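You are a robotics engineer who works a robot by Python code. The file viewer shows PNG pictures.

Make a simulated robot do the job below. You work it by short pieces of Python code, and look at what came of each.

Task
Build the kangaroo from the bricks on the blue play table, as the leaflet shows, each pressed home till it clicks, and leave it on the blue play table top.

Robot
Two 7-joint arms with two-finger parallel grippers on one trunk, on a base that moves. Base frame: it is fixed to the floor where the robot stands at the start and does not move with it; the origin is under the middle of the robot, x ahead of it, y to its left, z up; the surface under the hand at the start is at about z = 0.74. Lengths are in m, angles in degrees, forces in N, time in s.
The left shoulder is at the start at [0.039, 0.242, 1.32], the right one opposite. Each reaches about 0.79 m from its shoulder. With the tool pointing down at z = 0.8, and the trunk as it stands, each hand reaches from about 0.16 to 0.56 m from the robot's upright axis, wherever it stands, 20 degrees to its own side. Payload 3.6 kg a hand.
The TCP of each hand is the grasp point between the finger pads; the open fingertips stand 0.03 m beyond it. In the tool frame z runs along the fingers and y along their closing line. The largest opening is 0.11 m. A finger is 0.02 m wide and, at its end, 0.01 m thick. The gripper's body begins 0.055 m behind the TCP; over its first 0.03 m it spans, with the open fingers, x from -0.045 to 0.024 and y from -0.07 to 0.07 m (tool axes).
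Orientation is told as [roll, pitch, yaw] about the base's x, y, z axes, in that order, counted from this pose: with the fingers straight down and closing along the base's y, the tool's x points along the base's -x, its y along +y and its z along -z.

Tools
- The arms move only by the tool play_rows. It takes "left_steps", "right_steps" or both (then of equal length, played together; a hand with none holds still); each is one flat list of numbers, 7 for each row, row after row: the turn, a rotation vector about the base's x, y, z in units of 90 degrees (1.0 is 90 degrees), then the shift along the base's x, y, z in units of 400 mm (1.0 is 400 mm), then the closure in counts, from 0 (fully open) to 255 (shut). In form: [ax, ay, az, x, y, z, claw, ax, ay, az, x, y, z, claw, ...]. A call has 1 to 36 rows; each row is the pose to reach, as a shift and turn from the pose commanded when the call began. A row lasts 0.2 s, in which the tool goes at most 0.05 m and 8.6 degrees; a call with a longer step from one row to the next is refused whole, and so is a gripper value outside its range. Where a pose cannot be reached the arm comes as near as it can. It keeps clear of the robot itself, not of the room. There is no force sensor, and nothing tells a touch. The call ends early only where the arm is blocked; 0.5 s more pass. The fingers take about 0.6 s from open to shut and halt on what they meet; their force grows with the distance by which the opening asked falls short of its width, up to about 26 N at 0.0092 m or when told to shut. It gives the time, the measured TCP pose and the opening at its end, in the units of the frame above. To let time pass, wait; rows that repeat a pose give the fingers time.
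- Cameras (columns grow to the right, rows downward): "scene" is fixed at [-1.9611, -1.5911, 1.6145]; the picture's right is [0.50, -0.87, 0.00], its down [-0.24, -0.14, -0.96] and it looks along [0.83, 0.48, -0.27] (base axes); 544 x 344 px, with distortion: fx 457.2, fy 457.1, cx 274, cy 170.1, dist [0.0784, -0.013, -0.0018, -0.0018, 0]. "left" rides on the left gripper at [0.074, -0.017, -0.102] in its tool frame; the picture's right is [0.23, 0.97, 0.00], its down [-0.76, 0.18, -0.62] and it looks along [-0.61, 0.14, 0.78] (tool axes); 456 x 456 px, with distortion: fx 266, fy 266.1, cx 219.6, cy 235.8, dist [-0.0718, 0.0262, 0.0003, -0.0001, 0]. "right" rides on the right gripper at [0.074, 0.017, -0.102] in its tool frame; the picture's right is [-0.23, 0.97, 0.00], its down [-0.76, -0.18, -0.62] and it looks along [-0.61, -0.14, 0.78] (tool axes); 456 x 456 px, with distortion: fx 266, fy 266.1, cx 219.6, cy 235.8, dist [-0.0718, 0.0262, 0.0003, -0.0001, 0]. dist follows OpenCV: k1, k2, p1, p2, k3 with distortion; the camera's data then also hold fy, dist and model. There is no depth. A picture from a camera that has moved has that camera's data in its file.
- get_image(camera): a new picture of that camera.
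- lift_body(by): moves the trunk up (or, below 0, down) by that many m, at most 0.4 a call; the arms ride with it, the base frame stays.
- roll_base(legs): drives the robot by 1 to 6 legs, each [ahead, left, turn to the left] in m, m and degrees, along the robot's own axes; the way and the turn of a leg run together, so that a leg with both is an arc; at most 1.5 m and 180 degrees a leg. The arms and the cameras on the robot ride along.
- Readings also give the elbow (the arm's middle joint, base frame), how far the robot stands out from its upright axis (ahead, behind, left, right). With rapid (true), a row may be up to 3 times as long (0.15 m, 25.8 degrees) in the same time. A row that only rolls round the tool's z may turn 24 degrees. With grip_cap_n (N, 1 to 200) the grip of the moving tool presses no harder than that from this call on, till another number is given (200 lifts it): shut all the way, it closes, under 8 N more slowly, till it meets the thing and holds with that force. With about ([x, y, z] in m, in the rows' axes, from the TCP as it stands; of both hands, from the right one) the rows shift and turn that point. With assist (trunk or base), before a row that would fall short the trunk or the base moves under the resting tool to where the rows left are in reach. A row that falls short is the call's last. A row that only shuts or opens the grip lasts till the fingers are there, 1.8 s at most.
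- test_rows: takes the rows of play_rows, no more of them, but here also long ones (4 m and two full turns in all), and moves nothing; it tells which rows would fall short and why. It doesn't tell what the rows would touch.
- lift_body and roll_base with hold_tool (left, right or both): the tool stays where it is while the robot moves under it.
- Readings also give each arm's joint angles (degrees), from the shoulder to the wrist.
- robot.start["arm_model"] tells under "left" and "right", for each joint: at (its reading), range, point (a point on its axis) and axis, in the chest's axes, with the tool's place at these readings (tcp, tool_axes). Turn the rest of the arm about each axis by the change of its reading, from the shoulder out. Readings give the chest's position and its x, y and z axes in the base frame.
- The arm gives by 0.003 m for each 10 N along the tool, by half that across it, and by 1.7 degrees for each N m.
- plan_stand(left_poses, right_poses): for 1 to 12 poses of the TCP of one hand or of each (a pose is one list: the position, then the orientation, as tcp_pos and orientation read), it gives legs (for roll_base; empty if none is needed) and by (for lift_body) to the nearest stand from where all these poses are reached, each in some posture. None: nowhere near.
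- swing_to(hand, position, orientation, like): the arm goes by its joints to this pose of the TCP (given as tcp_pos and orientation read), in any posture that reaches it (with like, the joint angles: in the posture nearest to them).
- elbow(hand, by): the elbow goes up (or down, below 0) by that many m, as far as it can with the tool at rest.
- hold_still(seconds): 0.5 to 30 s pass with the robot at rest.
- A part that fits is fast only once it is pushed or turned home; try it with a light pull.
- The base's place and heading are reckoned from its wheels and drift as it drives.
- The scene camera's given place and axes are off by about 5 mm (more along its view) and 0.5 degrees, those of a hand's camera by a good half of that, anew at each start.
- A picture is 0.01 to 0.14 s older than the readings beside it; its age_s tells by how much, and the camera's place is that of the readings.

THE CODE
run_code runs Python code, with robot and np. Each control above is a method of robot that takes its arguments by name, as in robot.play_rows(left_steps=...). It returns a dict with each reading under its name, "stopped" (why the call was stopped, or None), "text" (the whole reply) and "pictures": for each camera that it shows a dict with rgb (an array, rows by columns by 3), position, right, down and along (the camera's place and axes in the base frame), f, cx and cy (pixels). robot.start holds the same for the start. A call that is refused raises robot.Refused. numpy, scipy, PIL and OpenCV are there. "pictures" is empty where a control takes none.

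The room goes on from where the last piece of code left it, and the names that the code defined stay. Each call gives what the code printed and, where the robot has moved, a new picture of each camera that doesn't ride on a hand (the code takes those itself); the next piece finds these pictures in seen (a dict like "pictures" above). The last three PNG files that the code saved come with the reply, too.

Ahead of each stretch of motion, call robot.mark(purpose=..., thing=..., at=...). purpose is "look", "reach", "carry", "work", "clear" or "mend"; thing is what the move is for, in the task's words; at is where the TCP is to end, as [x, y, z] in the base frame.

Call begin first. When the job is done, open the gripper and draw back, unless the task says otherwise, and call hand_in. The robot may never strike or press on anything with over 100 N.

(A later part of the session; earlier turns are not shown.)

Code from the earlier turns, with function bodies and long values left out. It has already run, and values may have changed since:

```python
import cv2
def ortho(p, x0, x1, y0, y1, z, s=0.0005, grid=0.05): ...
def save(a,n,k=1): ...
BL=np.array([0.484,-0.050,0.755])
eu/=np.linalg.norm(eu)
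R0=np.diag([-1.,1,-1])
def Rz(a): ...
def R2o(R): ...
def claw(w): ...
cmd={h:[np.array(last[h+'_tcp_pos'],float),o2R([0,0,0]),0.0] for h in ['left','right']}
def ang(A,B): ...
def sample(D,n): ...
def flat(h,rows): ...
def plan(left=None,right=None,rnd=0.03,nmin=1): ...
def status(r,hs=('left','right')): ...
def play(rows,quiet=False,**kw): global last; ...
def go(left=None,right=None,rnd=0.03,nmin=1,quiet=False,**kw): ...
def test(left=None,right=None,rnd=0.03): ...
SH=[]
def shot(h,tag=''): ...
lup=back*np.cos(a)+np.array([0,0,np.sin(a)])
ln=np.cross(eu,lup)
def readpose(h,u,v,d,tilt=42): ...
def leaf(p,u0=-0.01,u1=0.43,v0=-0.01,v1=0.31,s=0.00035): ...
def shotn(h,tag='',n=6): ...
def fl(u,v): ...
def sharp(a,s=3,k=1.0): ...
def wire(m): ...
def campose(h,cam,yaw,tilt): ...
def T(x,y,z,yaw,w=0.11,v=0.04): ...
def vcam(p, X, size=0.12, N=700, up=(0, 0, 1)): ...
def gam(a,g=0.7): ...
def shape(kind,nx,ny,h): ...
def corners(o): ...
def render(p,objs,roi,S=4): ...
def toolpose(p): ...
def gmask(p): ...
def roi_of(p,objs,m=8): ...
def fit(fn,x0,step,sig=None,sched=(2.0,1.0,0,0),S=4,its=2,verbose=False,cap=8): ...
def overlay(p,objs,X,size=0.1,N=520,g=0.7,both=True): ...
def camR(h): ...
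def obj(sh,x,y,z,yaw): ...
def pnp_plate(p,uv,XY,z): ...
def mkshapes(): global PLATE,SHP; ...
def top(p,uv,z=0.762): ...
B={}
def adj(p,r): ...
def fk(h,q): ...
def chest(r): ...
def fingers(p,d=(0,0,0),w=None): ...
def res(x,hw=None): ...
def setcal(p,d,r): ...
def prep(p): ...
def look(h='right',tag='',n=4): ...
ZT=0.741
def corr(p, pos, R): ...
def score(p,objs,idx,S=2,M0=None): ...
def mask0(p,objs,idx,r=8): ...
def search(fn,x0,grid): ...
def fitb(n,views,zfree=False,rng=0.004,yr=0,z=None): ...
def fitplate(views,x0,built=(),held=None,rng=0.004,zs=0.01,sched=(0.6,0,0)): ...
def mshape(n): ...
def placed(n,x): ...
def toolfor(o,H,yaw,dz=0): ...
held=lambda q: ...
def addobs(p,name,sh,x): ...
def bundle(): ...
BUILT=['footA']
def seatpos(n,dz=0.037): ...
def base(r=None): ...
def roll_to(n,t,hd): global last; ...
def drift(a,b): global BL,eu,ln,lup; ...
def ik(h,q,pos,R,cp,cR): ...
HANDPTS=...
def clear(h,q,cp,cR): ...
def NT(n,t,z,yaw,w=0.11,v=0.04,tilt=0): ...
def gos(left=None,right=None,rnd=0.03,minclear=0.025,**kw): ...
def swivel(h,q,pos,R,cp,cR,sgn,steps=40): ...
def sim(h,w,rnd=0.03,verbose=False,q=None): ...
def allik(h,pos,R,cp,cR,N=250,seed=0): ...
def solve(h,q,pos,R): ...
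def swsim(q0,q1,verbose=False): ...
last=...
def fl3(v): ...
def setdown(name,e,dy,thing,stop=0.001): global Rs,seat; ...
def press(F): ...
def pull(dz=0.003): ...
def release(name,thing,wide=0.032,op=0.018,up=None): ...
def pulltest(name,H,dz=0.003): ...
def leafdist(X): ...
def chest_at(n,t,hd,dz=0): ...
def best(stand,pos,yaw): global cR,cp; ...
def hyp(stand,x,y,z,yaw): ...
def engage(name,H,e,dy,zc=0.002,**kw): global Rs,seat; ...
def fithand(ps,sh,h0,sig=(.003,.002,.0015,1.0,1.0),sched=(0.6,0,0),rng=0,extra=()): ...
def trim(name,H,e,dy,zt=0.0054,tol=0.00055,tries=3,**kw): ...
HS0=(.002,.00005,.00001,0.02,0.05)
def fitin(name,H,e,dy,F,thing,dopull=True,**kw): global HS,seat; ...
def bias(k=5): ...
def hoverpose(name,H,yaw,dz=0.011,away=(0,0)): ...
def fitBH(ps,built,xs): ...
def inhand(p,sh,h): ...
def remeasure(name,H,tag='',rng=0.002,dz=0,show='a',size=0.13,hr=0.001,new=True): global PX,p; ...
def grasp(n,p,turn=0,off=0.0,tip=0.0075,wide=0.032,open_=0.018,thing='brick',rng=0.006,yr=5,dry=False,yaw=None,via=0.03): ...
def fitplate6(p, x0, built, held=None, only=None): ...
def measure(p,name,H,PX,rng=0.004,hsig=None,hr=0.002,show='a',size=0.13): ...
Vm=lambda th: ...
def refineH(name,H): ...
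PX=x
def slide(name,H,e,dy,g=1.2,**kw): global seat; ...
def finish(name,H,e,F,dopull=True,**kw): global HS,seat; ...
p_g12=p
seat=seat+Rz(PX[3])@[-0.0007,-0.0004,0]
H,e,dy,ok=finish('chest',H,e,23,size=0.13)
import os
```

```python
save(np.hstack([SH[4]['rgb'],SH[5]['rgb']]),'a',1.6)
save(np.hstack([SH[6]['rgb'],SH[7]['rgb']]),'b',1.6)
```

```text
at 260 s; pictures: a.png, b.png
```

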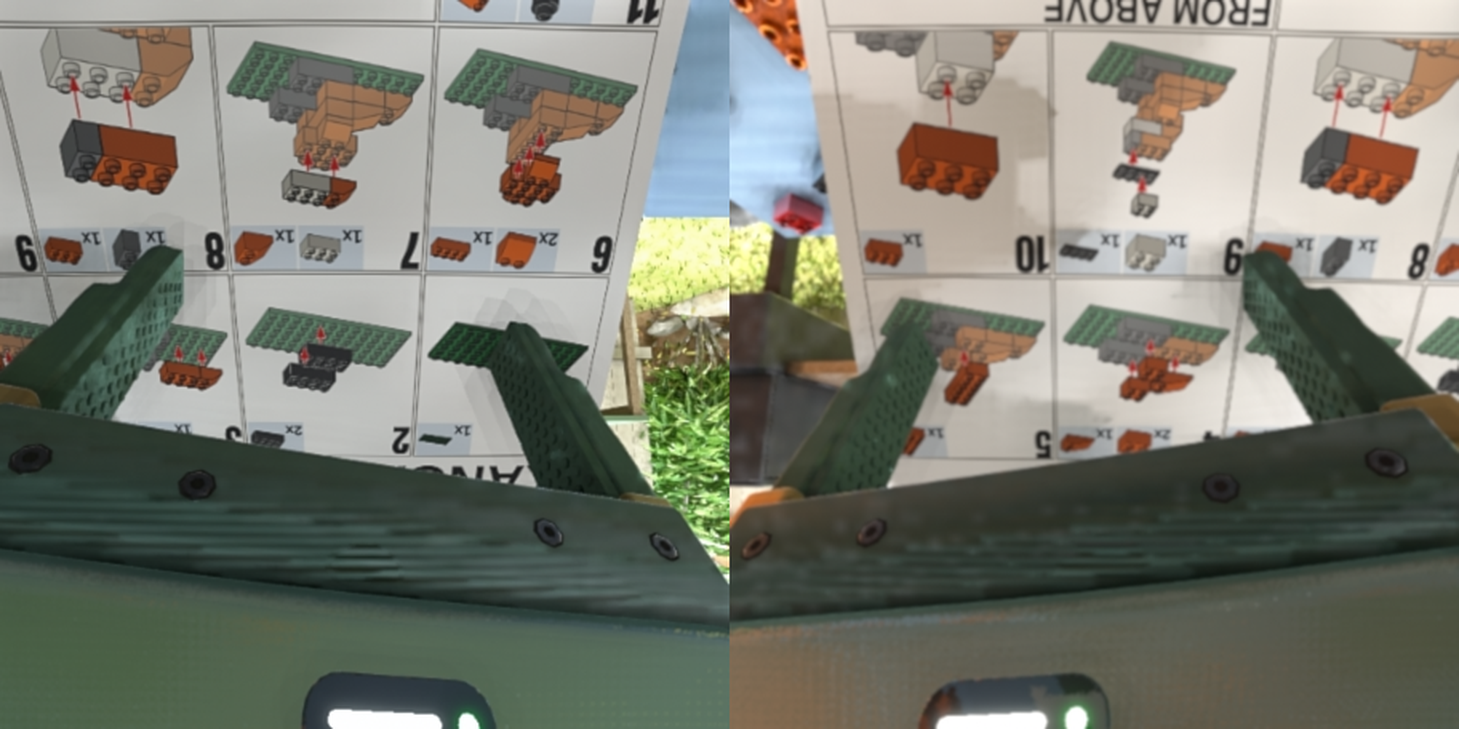

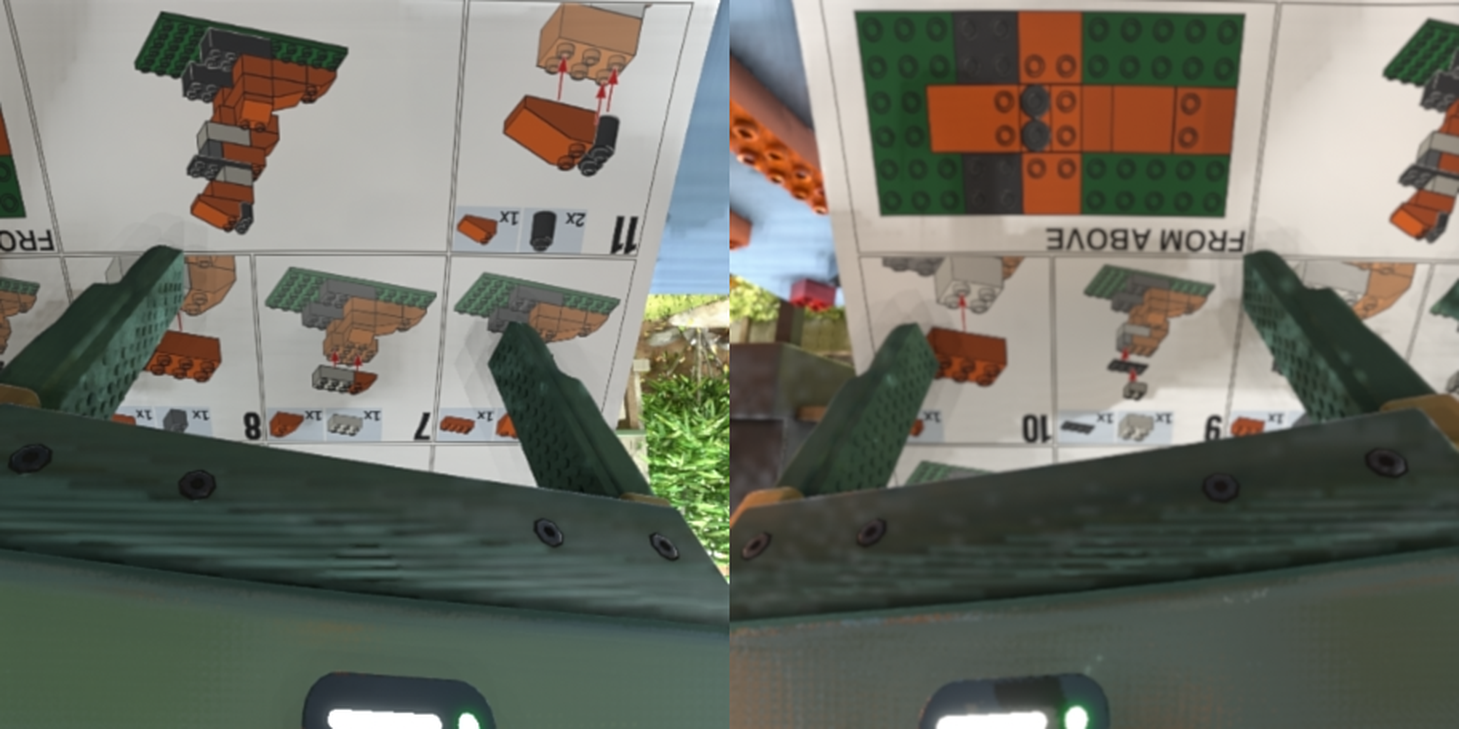

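```python
def rot_crop(q,x0,y0,x1,y1,k=6):
    a=q['rgb'][y0:y1,x0:x1][::-1,::-1]
    return sharp(cv2.resize(np.ascontiguousarray(a),None,fx=k,fy=k,interpolation=cv2.INTER_CUBIC),4,0.8)
save(rot_crop(SH[6],75,0,225,155,6),'a')
save(rot_crop(SH[5],60,10,330,175,5),'b')
```

```text
at 260 s; pictures: a.png, b.png
```

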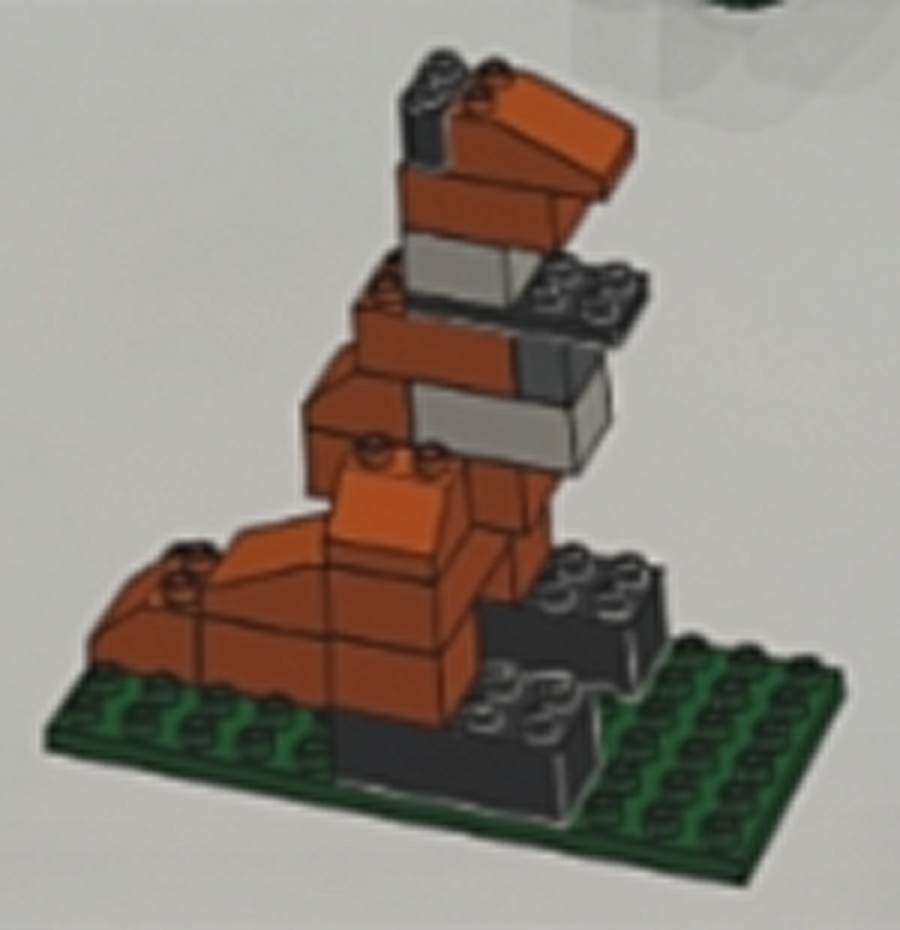

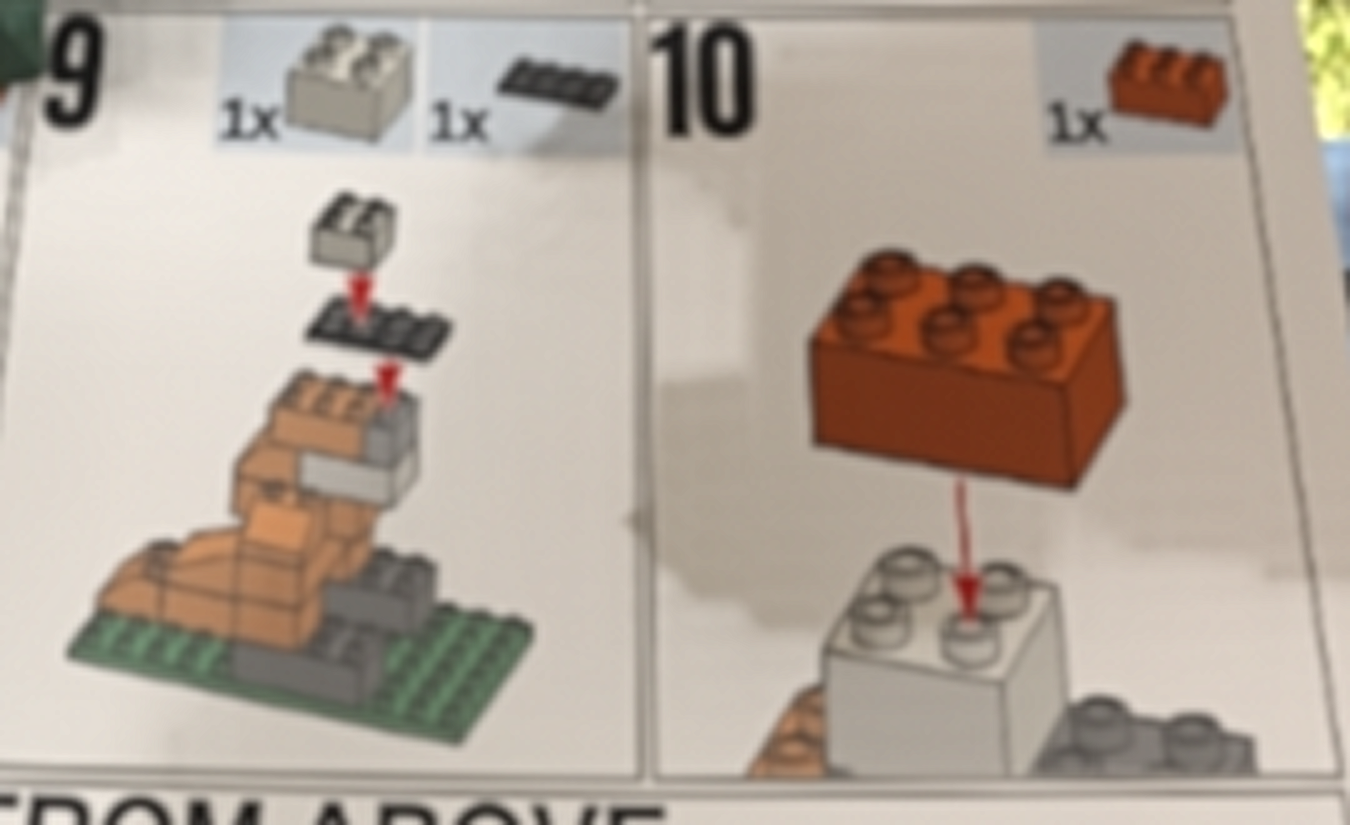

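```python
for n_ in ['plate24','r1','r2','o23r']:
    x,s,rr=fitb(n_,[p_g12],rng=0.006,yr=0 if n_[0]=='r' else 5); print(n_,x.round(4),rr,np.round(B[n_][1:],4))
    if rr[0]<0.78: B[n_][1:]=list(x)
release('chest','orange 2x3 brick',op=0.012)
c=cmd['right']; b=B['plate24']; yw=b[4]+180
hv=T(b[1],b[2],0.835,yw,0.05,0.045); hv[0]-=bias()+hv[1][:,0]*0.008
w=[[c[0]+[0,0,0.04],c[1],claw(0.044),0.025],
   [np.array([0.215,-0.33,0.905]),Rz(90)@R0,claw(0.05),0.045],hv]
cp,cR=chest(last); print(sim('right',w,0.025))
```

```text
plate24 [  0.2378  -0.5089   0.741  -60.3967] [0.54] [  0.2361  -0.5117   0.741  -61.8318]
r1 [ 0.1746 -0.4606  0.741  -0.4934] [0.51] [ 0.1736 -0.4637  0.741  -0.4934]
r2 [ 0.218  -0.615   0.741  -0.4934] [0.51] [ 0.2167 -0.6168  0.741  -0.4934]
o23r [ 0.0719 -0.5024  0.741  -4.2835] [0.49] [ 0.0722 -0.5056  0.741  -4.0724]
min clearance arm,wrist,hand [0.153 0.114 0.062] end [0.153 0.114 0.067] elbow [ 1.000e-03 -5.610e-01  1.183e+00] q [ 30.  64. -64.  93.  81. -70. -80.]
[ 30.35617857  64.40328074 -64.3353339   92.52297262  81.02648823
 -69.86970552 -79.68615937]
at 261 s; pictures: scene
```

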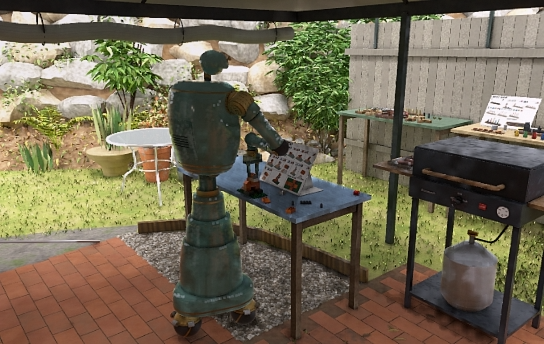

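```python
robot.mark(purpose='reach',thing='dark 2x4 plate',at=fl3([hv[0][0],hv[0][1],0.772]))
gos(right=w,rnd=0.025)
p=look(tag='hover plate24'); save(p['rgb'],'b',1.5)
print(grasp('plate24',p,turn=180,tip=0.001,off=0.008,open_=0.014,thing='dark 2x4 plate',dry=True,rng=0.006))
```

```text
right tcp [ 0.2343 -0.503   0.8351] ori [0.2, 0.0, 119.0] w 0.0501 err mm [-1.4 -2.6  0.1] rot [-0.1  0.2 -0.6] q [30.6, 64.8, -64.4, 92.8, 81.6, -70.3, -79.2]
plate24 [  0.2368  -0.5096   0.741  -60.9608] [0.64] free z 0.7426
(array([ 0.23474484, -0.50119795,  0.771     ]), array([[ 0.48540776, -0.87428789,  0.        ],
       [-0.87428789, -0.48540776,  0.        ],
       [ 0.        ,  0.        , -1.        ]]))
at 264 s; pictures: scene, b.png, a.png
```

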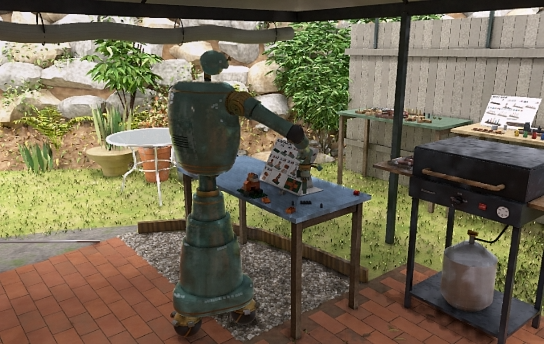

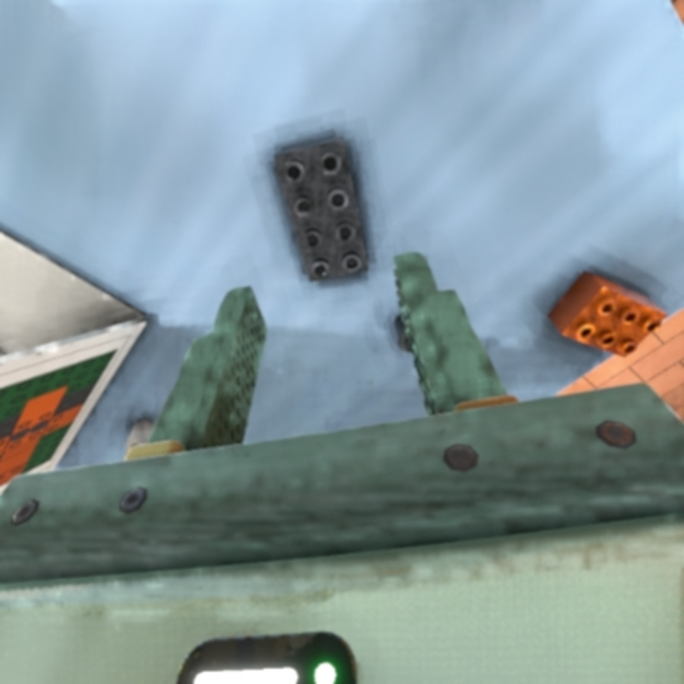

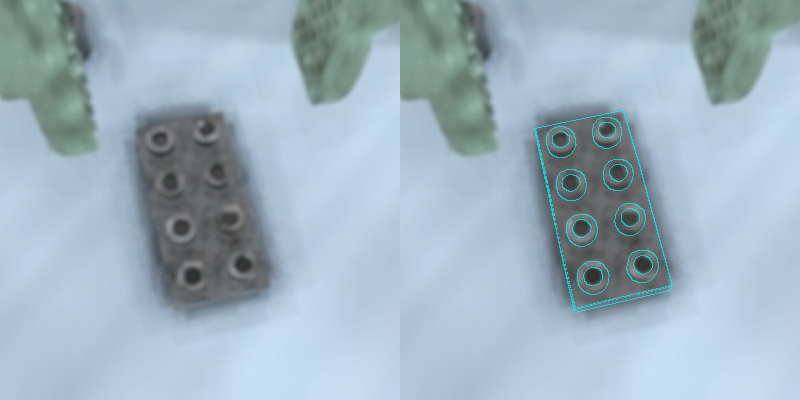

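```python
H=grasp('plate24',p,turn=180,tip=0.001,off=0.008,open_=0.014,thing='dark 2x4 plate',rng=0.003)
print(SH[-1]['pt'])
```

```text
plate24 [  0.2368  -0.5096   0.741  -60.9687] [0.64] free z 0.7430
right tcp [ 0.2349 -0.5032  0.7712] ori [0.2, -0.2, 118.6] w 0.0309 err mm [ 0.1 -2.   0.2] rot [ 0.1  0.3 -0.4] q [28.1, 56.3, -65.2, 79.1, 77.6, -63.0, -86.1]
in hand [ 8.200000e-03  3.000000e-04  3.140000e-02 -3.461000e-01 -1.798215e+02] [0.6]
[ 0.23343143 -0.50325862  0.77136761]
at 267 s; pictures: scene, a.png, b.png
```

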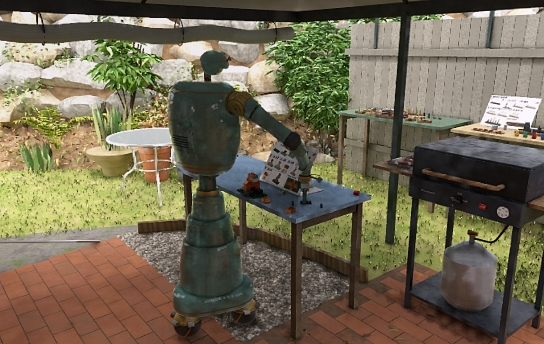

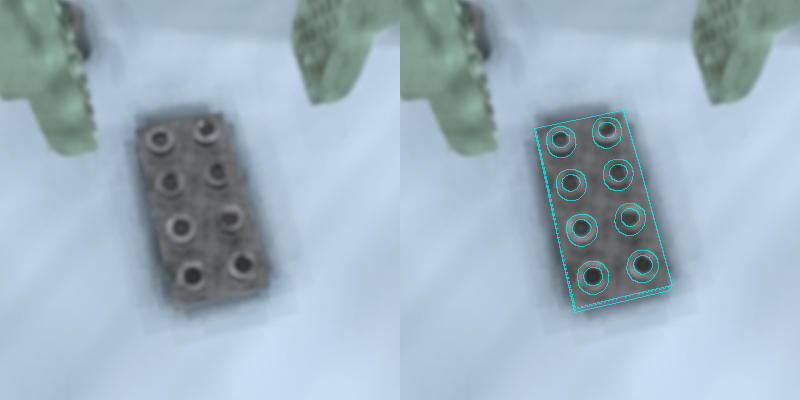

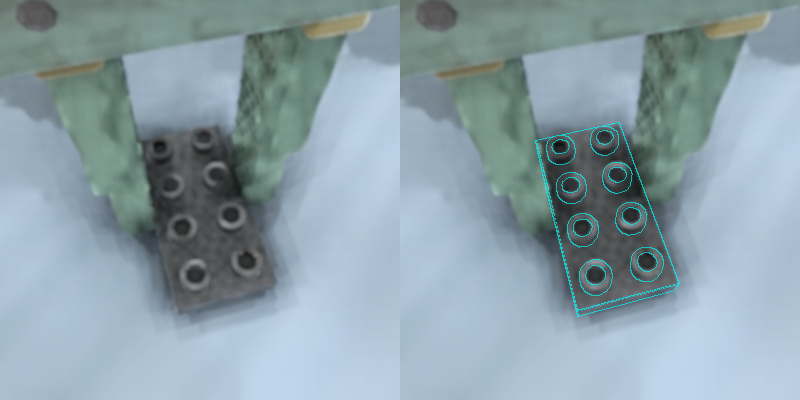

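```python
pos,R=hoverpose('arms',H,PX[3]+180,dz=0.009)
c=cmd['right']
w=[[c[0]+[-0.005,0,0.06],c[1],255,0.03],
   [np.array([0.205,-0.36,0.90]),Rz(92)@R0,255,0.04],
   [pos+[-0.012,-0.05,0.022],R,255,0.04],
   [pos+[0,0,0.013],R,255,0.02],[pos,R,255,0.012]]
cp,cR=chest(last); print(sim('right',w,0.025))
robot.mark(purpose='carry',thing='dark 2x4 plate',at=fl3(pos-[0,0,0.009]))
gos(right=w,rnd=0.025)
HS=HS0; H,e,dy=remeasure('arms',H,'hover',rng=0.004,size=0.15,show='c'); H,e,dy=refineH('arms',H)
```

```text
min clearance arm,wrist,hand [0.133 0.096 0.056] end [0.281 0.236 0.173] elbow [ 0.111 -0.433  1.085] q [  38.   29.  -76.  116.   81. -118.   41.]
[  38.37645048   28.57293094  -75.757577    115.86127345   80.77634854
 -117.82360256   40.85761361]
right tcp [ 0.2319 -0.1713  0.9015] ori [0.2, 0.1, 67.6] w 0.0309 err mm [-0.1 -1.7 -0.1] rot [-0.   0.2 -0.3] q [38.2, 29.0, -75.5, 116.1, 80.9, -117.8, 40.8]
plate [   0.233    -0.1482    0.7398 -113.5329] [-0.04  0.1 ] [0.62] hand [0.0081 0.0314] [0.53] | off [-2.4   6.4   9.22] yaw 1.58 (2) pt-cmd [-1.5 -1.1  1. ]
H z: planned 31.4, reading 30.2, grip picture 31.2, hover picture 31.9 -> 31.3
plate [   0.233    -0.1481    0.7397 -113.5698] [-0.09  0.1 ] [0.62] hand [0.0082 0.0313] [0.53] | off [-2.27  6.43  9.42] yaw 1.63 (2) pt-cmd [-1.5 -1.1  1. ]
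at 270 s; pictures: scene, c.png
```

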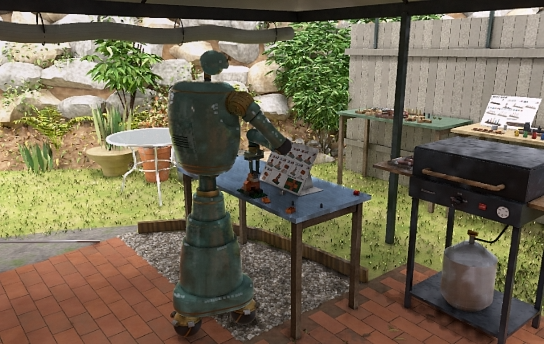

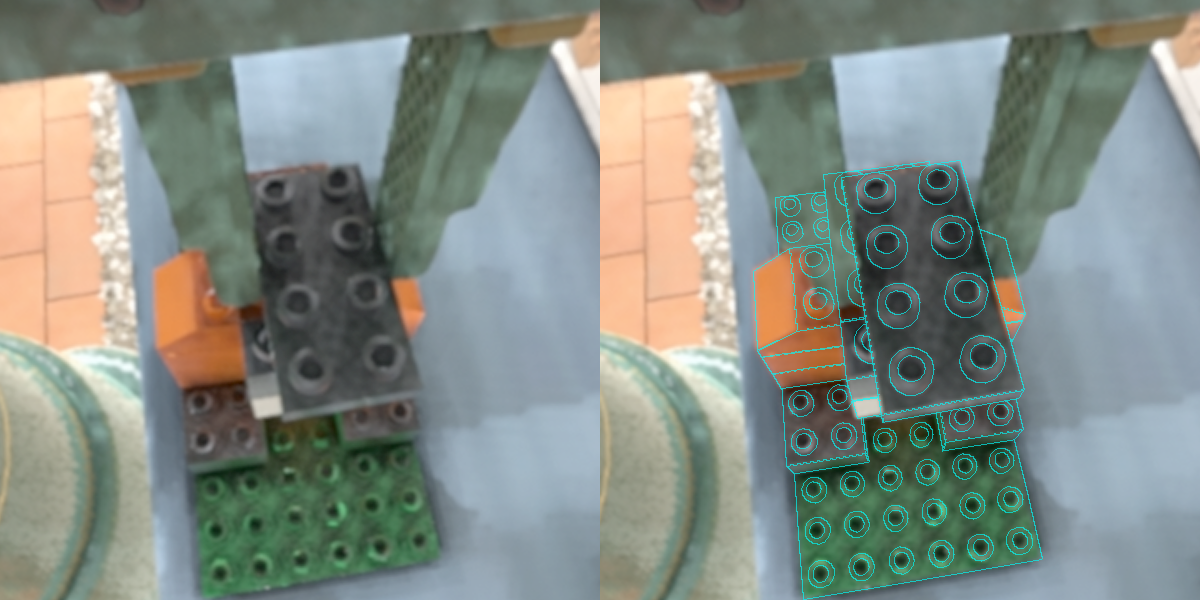

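```python
q0=[q for q in SH if q['tag']=='pull chest'][-1]; q1=p
a0=ortho(q0,0.10,0.46,-0.30,0.06,ZT,s=0.0006); a1=ortho(q1,0.10,0.46,-0.30,0.06,ZT,s=0.0006)
save(np.hstack([a0,a1]),'a')
print(last['robot x, y, heading'])
save(seen['scene']['rgb'][120:240,200:360],'b',5)
```

```text
[-0.0417, -0.036, -9.1]
at 270 s; pictures: a.png, b.png
```

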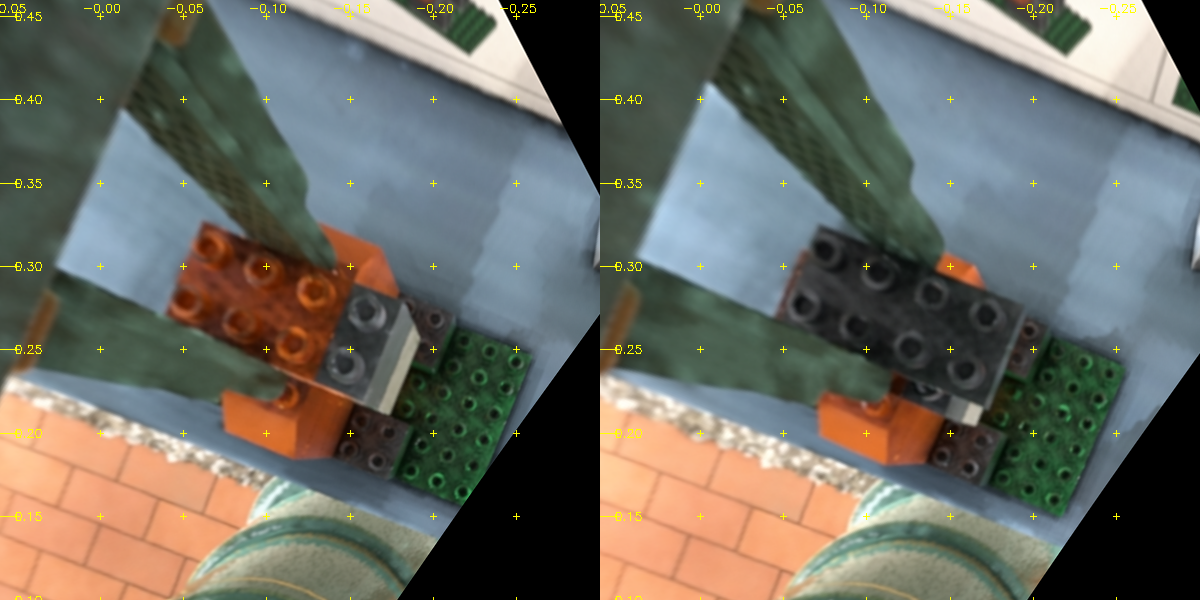

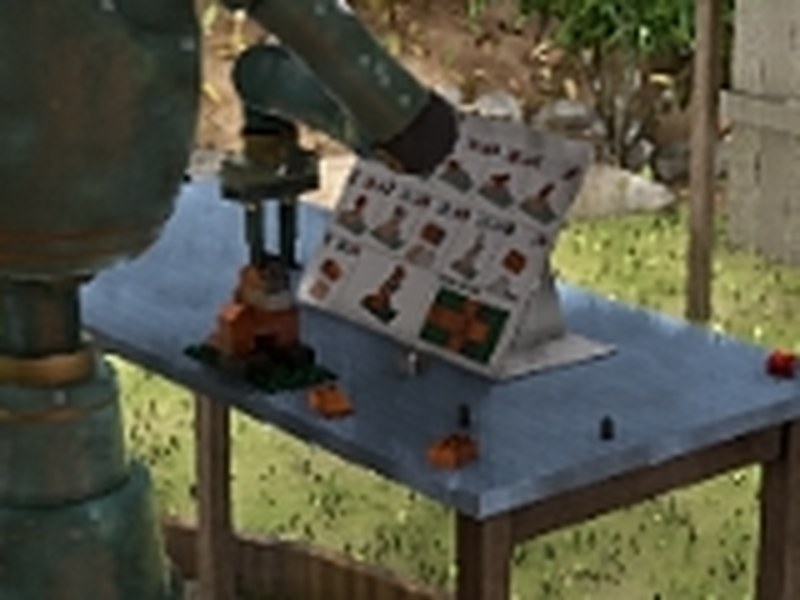

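```python
H=np.array(H); H[0]+=(H[2]-0.0310)*0.6; H[2]=0.0310
H,e,dy=remeasure('arms',H,new=False,rng=0,show=None,hr=0)
robot.mark(purpose='work',thing='dark 2x4 plate',at=fl3(cmd['right'][0]-e))
HS=HS0
H,e,dy=trim('arms',H,e,dy,size=0.15)
H,e,dy=engage('arms',H,e,dy,size=0.15)
```

```text
plate [   0.2329   -0.1483    0.7399 -113.5498] [-0.02  0.09] [0.62] hand [0.0083 0.031 ] [0.54] | off [-2.3   6.35  9.48] yaw 1.56 (2) pt-cmd [-1.5 -1.1  1. ]
plate [   0.2319   -0.1486    0.7406 -113.446 ] [-0.1  -0.07] [0.61] hand [0.0083 0.031 ] [0.55] | off [-0.72 -0.59  5.46] yaw -0.38 (-0) pt-cmd [-2.8 -0.6  1.7]
plate [   0.2331   -0.1486    0.7409 -113.5532] [0.05 0.04] [0.62] hand [0.0083 0.031 ] [0.52] | off [-1.02  0.01  5.25] yaw 0.11 (0) pt-cmd [-1.2  0.2  1.8]
plate [   0.2341   -0.1501    0.7412 -113.5052] [ 0.09 -0.07] [0.62] hand [0.0083 0.031 ] [0.53] | off [-0.52 -0.37  5.8 ] yaw 0.19 (0) pt-cmd [-0.5 -1.1  2.6]
right tcp [ 0.2249 -0.1717  0.8976] ori [0.2, 0.1, 66.4] w 0.0309 err mm [-0.6 -0.8  3.6] rot [-0.   0.2 -0.3] q [37.2, 29.4, -75.9, 116.4, 79.6, -117.1, 41.9]
plate [   0.2335   -0.1486    0.7401 -113.555 ] [-0.05 -0.02] [0.63] hand [0.0083 0.031 ] [0.55] | off [0.54 0.57 4.97] yaw 0.13 (0) pt-cmd [-0.7 -0.4  4.3]
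at 273 s; pictures: scene, a.png
```

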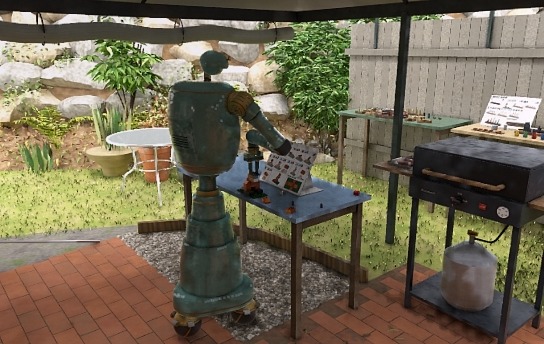

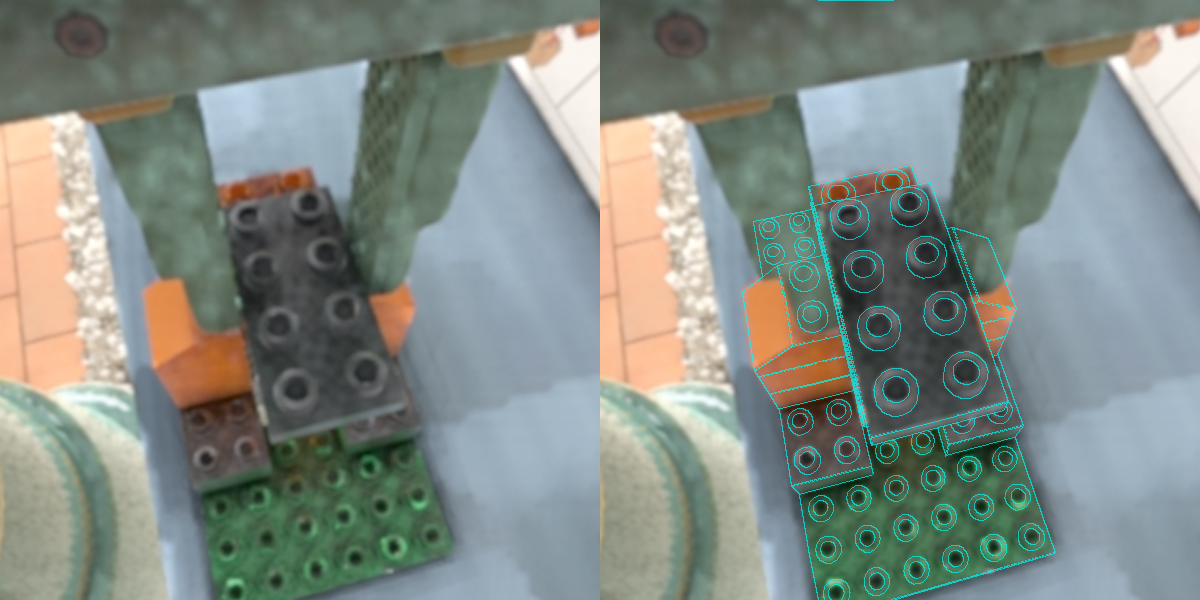

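```python
seat=seat+Rz(PX[3])@[-0.0004,-0.0007,0]
go(right=[[seat+[0,0,0.0033],Rs,255,0.002]],nmin=3)
H,e,dy=remeasure('arms',H,'slide',size=0.13)
```

```text
right tcp [ 0.2244 -0.1725  0.8959] ori [0.3, 0.1, 66.3] w 0.0309 err mm [-0.6 -2.3  0.6] rot [ 0.   0.3 -0.4] q [37.1, 29.3, -75.9, 116.3, 79.4, -117.0, 42.0]
plate [   0.2341   -0.1481    0.7411 -113.38  ] [ 0.04 -0.06] [0.61] hand [0.0083 0.031 ] [0.49] | off [ 0.2  -0.02  3.9 ] yaw -0.08 (-0) pt-cmd [ 0.  -0.1  2.9]
at 273 s; pictures: scene, a.png
```

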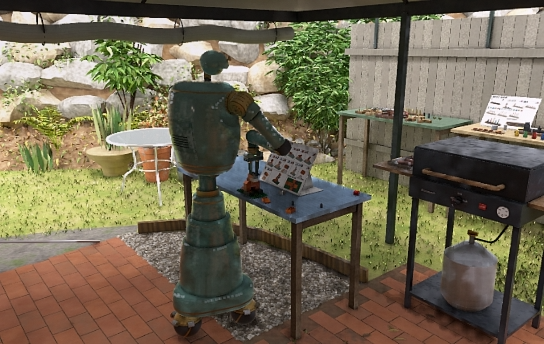

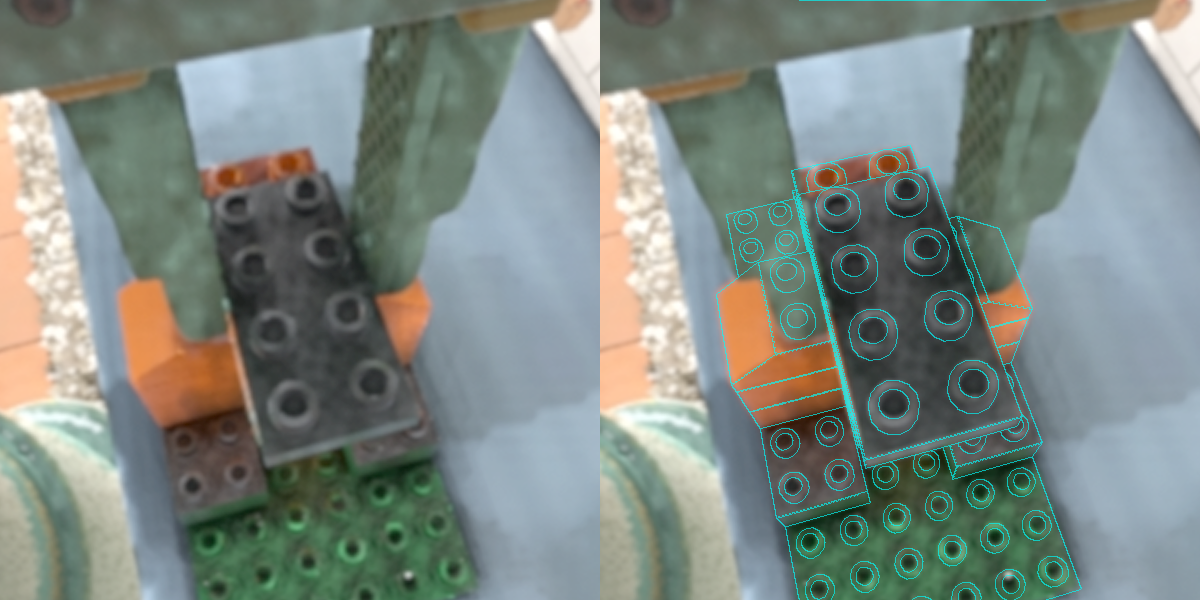

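```python
H,e,dy,ok=finish('arms',H,e,22,size=0.13); print(ok)
```

```text
right tcp [ 0.2249 -0.1729  0.8931] ori [0.0, -0.2, 66.2] w 0.0309 err mm [-0.1 -2.7  7.3] rot [ 0.2 -0.1 -0.5] q [36.6, 29.5, -75.8, 115.9, 78.1, -115.8, 40.8]
plate [   0.2345   -0.1491    0.7404 -113.2214] [-0.08  0.23] [0.6] hand [0.0081 0.0314] [0.5] | off [ 0.31 -0.3   0.3 ] yaw -0.17 (-0) pt-cmd [ 0.  -1.3  8.4]
travel 3.59
right tcp [ 0.2241 -0.1723  0.8956] ori [0.1, 0.0, 66.3] w 0.0309 err mm [-0.9 -2.1  0.2] rot [ 0.   0.1 -0.4] q [37.0, 29.5, -76.0, 116.4, 79.0, -116.7, 41.8]
plate [   0.2334   -0.1499    0.7424 -113.4035] [-0.17  0.13] [0.61] hand [0.0081 0.0315] [0.48] | off [-0.06 -0.09  0.15] yaw -0.02 (-0) pt-cmd [-0.8 -1.7  0.8]
FAST
True
at 275 s; pictures: scene, b.png, c.png
```

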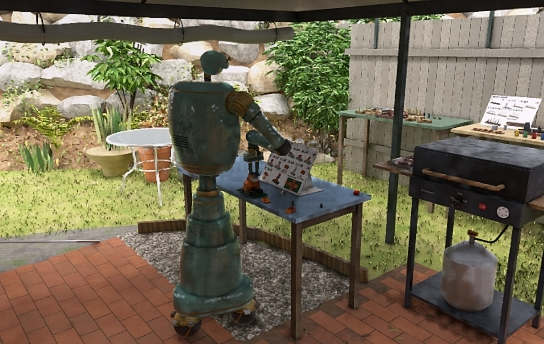

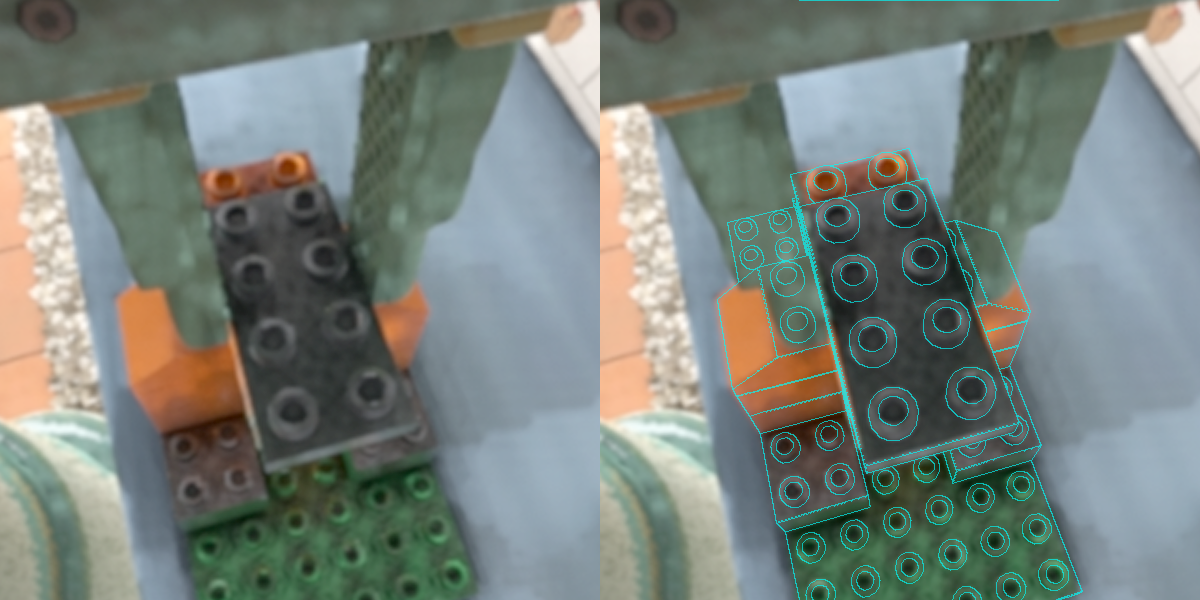

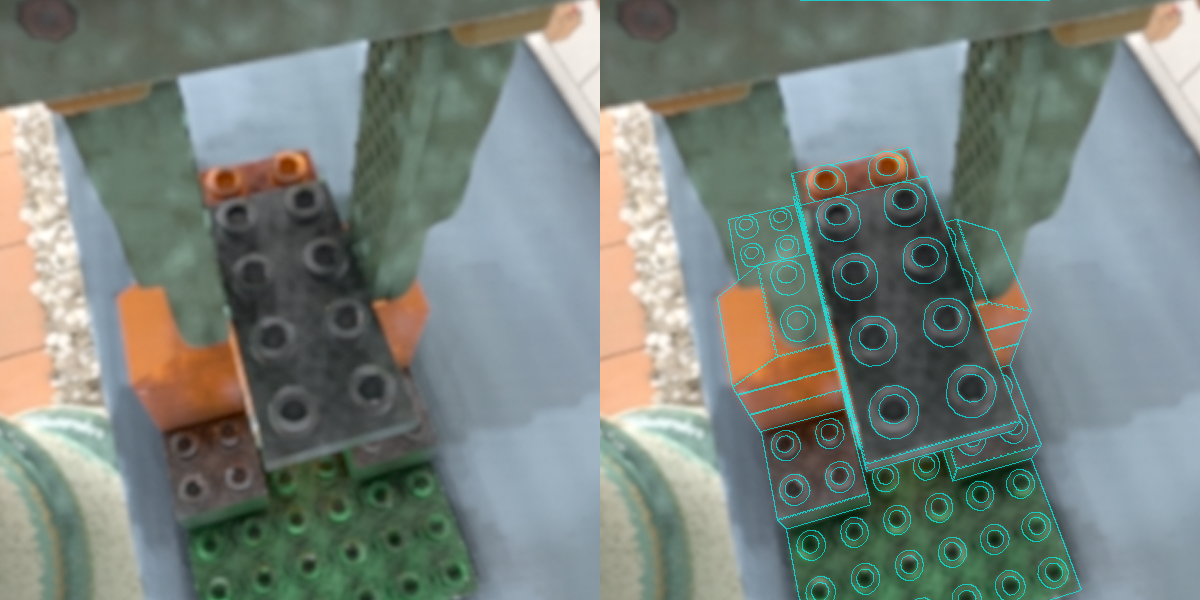

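```python
pl=look('left',tag='left obs'); save(pl['rgb'][:260,80:400],'b',3)
```

```text
at 275 s; pictures: b.png
```

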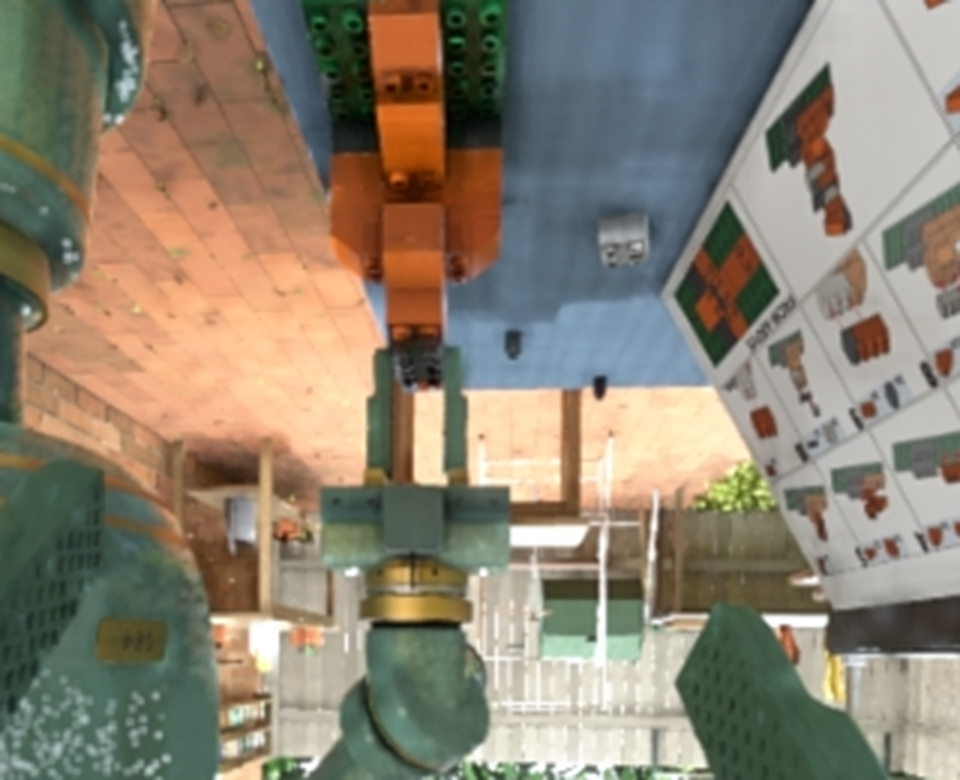

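```python
print(HANDPTS.min(0),HANDPTS.max(0),len(HANDPTS))
b=[0,0.311,-0.32,ZT,-9.6]
for yw in (80.4,-9.6):
    w=[[cmd['right'][0]+[0,0,0.03],cmd['right'][1],0,0.02],T(b[1]-0.01,b[2],0.87,yw),T(b[1],b[2],0.776,yw)]
    sim('right',w,0.02)
    R_=Rz(yw)@R0
    F=np.array([[x_,y_,0.03] for x_ in(-.01,.01) for y_ in(-.033,.033)])@R_.T+[b[1],b[2],0.776]
    print(yw,'finger clearance',leafdist(F).round(3))
print(BL,eu,lup,ln)
```

```text
[-0.045 -0.075 -0.135] [0.1   0.075 0.03 ] 34
min clearance arm,wrist,hand [0.104 0.057 0.001] end [0.104 0.057 0.006] elbow [ 0.084 -0.454  1.085] q [ 33.  34. -65.  81.  68. -83. -22.]
80.4 finger clearance [0.021 0.084 0.016 0.079]
min clearance arm,wrist,hand [0.104 0.058 0.026] end [0.104 0.058 0.026] elbow [ 0.075 -0.447  1.076] q [ 30.  32. -60.  81.  66. -86.  67.]
-9.6 finger clearance [0.032 0.048 0.051 0.068]
[ 0.48635217 -0.04616023  0.755     ] [-0.41358218 -0.91046679  0.        ] [ 0.44140306 -0.20050862  0.87461971] [-0.7963122   0.36172712  0.48480962]
at 275 s; pictures: none, as the robot has not moved
```

```python
Hn=np.array([0,0.0004,0.0374,-0.35,0.05])
posn,Rn=hoverpose('neck',Hn,PX[3]+90,dz=0.009)
w=[[cmd['right'][0]+[0,0,0.03],cmd['right'][1],0,0.02],T(b[1]-0.01,b[2],0.87,-9.6),T(b[1],b[2],0.776,-9.6),T(b[1]-0.01,b[2],0.87,-9.6),[posn+[0,0,0.02],Rn,255],[posn-[0,0,0.015],Rn,255]]
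sim('right',w,0.02); test(right=w)
# ears at the same yaw
He=np.array([0,0.0004,0.0374,-0.35,0.05])
for nm in('earA','earB'):
  for yy in (90,270):
    pe,Re=hoverpose(nm,He,PX[3]+yy,dz=0.009); w=[[pe+[0,0,0.025],Re,255],[pe-[0,0,0.012],Re,255]]
    print(nm,yy,pe.round(3)); sim('right',w,0.02); test(right=w)
print(last['stands out'])
```

```text
min clearance arm,wrist,hand [0.115 0.068 0.031] end [0.286 0.239 0.211] elbow [ 0.094 -0.418  1.067] q [  32.   26.  -70.  116.   79. -123.  131.]
23 rows: every row is in reach
earA 90 [ 0.225 -0.153  0.953]
min clearance arm,wrist,hand [0.263 0.239 0.177] end [0.272 0.266 0.239] elbow [ 0.13  -0.423  1.093] q [  42.   26.  -76.  121.   90. -127.  143.]
16 rows: every row is in reach
earA 270 [ 0.225 -0.152  0.953]
min clearance arm,wrist,hand [0.261 0.239 0.177] end [0.269 0.266 0.216] elbow [ 0.137 -0.426  1.1  ] q [  44.   27.  -78.  121.   90. -125.  -37.]
16 rows: every row is in reach
earB 90 [ 0.24  -0.159  0.953]
min clearance arm,wrist,hand [0.263 0.238 0.177] end [0.271 0.252 0.225] elbow [ 0.133 -0.426  1.096] q [  43.   27.  -75.  119.   90. -126.  140.]
16 rows: every row is in reach
earB 270 [ 0.24  -0.158  0.953]
min clearance arm,wrist,hand [0.261 0.239 0.176] end [0.268 0.252 0.202] elbow [ 0.139 -0.428  1.103] q [  45.   27.  -77.  119.   90. -124.  -40.]
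16 rows: every row is in reach
[0.507, 0.299, 0.572, 0.436]
at 275 s; pictures: scene
```

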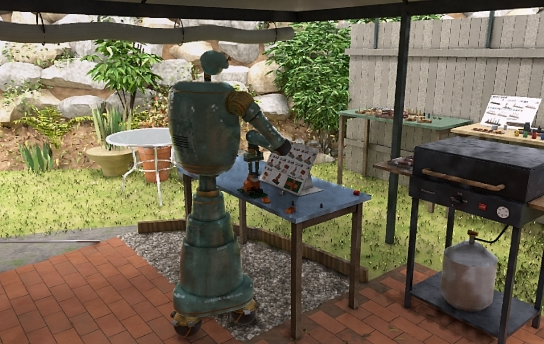

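```python
release('arms','dark 2x4 plate',op=0.022)
q=look(tag='open arms'); x,s,rr=fitplate([q],PX,BUILT,None,rng=0.004,sched=(0.8,0.3)); print('after opening',x.round(4),rr)
B['lg22'][1:]=[0.311,-0.32,ZT,-9.6]
c=cmd['right']; b=B['lg22']
hv=T(b[1],b[2],0.84,b[4],0.05,0.035); hv[0]-=bias()
w=[[c[0]+[0,0,0.038],c[1],claw(0.054),0.015],
   [np.array([0.275,-0.275,0.915]),Rz(15)@R0,claw(0.05),0.04],hv]
sim('right',w,0.018)
for r_ in plan(None,w,0.018)['right']: print(r_[0].round(3), (Rz(-PX[3])@(r_[0]-PX[:3])/0.016+[6,3,0]).round(1)[:2], R2o(r_[1]).round(0))
```

```text
after opening [   0.2321   -0.1494    0.7408 -113.3917] [0.59]
min clearance arm,wrist,hand [0.135 0.088 0.05 ] end [0.135 0.088 0.05 ] elbow [ 0.077 -0.473  1.097] q [ 33.  38. -60.  94.  74. -97.  76.]
[ 0.225 -0.17   0.902] [7.4 3. ] [ 0.  0. 67.]
[ 0.225 -0.17   0.917] [7.5 3. ] [ 0.  0. 67.]
[ 0.227 -0.174  0.928] [7.6 3.2] [ 0.  0. 65.]
[ 0.232 -0.184  0.928] [8.1 3.7] [ 0.  0. 60.]
[ 0.238 -0.197  0.926] [8.7 4.4] [ 0.  0. 53.]
[ 0.244 -0.211  0.924] [9.3 5.1] [ 0.  0. 47.]
[ 0.251 -0.224  0.922] [9.9 5.8] [ 0.  0. 40.]
[ 0.257 -0.238  0.92 ] [10.5  6.5] [ 0.  0. 33.]
[ 0.263 -0.251  0.918] [11.1  7.2] [ 0.  0. 27.]
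[ 0.27  -0.264  0.917] [11.7  7.9] [ 0.  0. 20.]
[ 0.277 -0.277  0.911] [12.3  8.6] [ 0.  0. 14.]
[ 0.285 -0.287  0.894] [12.7  9.3] [0. 0. 8.]
[ 0.294 -0.297  0.877] [13.  10.1] [0. 0. 3.]
[ 0.303 -0.308  0.859] [13.4 10.8] [ 0.  0. -3.]
[ 0.309 -0.316  0.846] [13.7 11.4] [ 0.  0. -8.]
[ 0.312 -0.319  0.84 ] [13.8 11.6] [  0.   0. -10.]
at 276 s; pictures: scene
```

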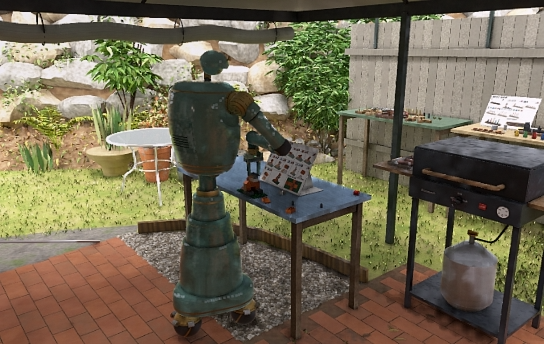

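```python
robot.mark(purpose='reach',thing='light grey 2x2 brick',at=fl3([b[1],b[2],0.778]))
gos(right=w,rnd=0.018)
p=look(tag='hover lg22'); save(p['rgb'],'b',1.5)
x,s,rr=fitb('lg22',[p],rng=0.008,yr=10); print(x.round(4),rr); B['lg22'][1:]=list(x)
print(grasp('lg22',p,turn=0,tip=0.007,off=0.0,open_=0.014,thing='light grey 2x2 brick',dry=True,rng=0.003))
```

```text
right tcp [ 0.3121 -0.3215  0.8397] ori [0.2, 0.1, -10.2] w 0.0503 err mm [-0.1 -2.6 -0.3] rot [ 0.2  0.1 -0.6] q [33.8, 38.3, -60.2, 93.7, 75.1, -96.2, 76.9]
[ 0.3144 -0.3138  0.741  -7.2466] [0.58]
lg22 [ 0.3144 -0.3138  0.741  -7.3319] [0.58] free z 0.7417
(array([ 0.31355174, -0.31144609,  0.777     ]), array([[-0.9918235 ,  0.12761718,  0.        ],
       [ 0.12761718,  0.9918235 ,  0.        ],
       [ 0.        ,  0.        , -1.        ]]))
at 280 s; pictures: scene, b.png, a.png
```

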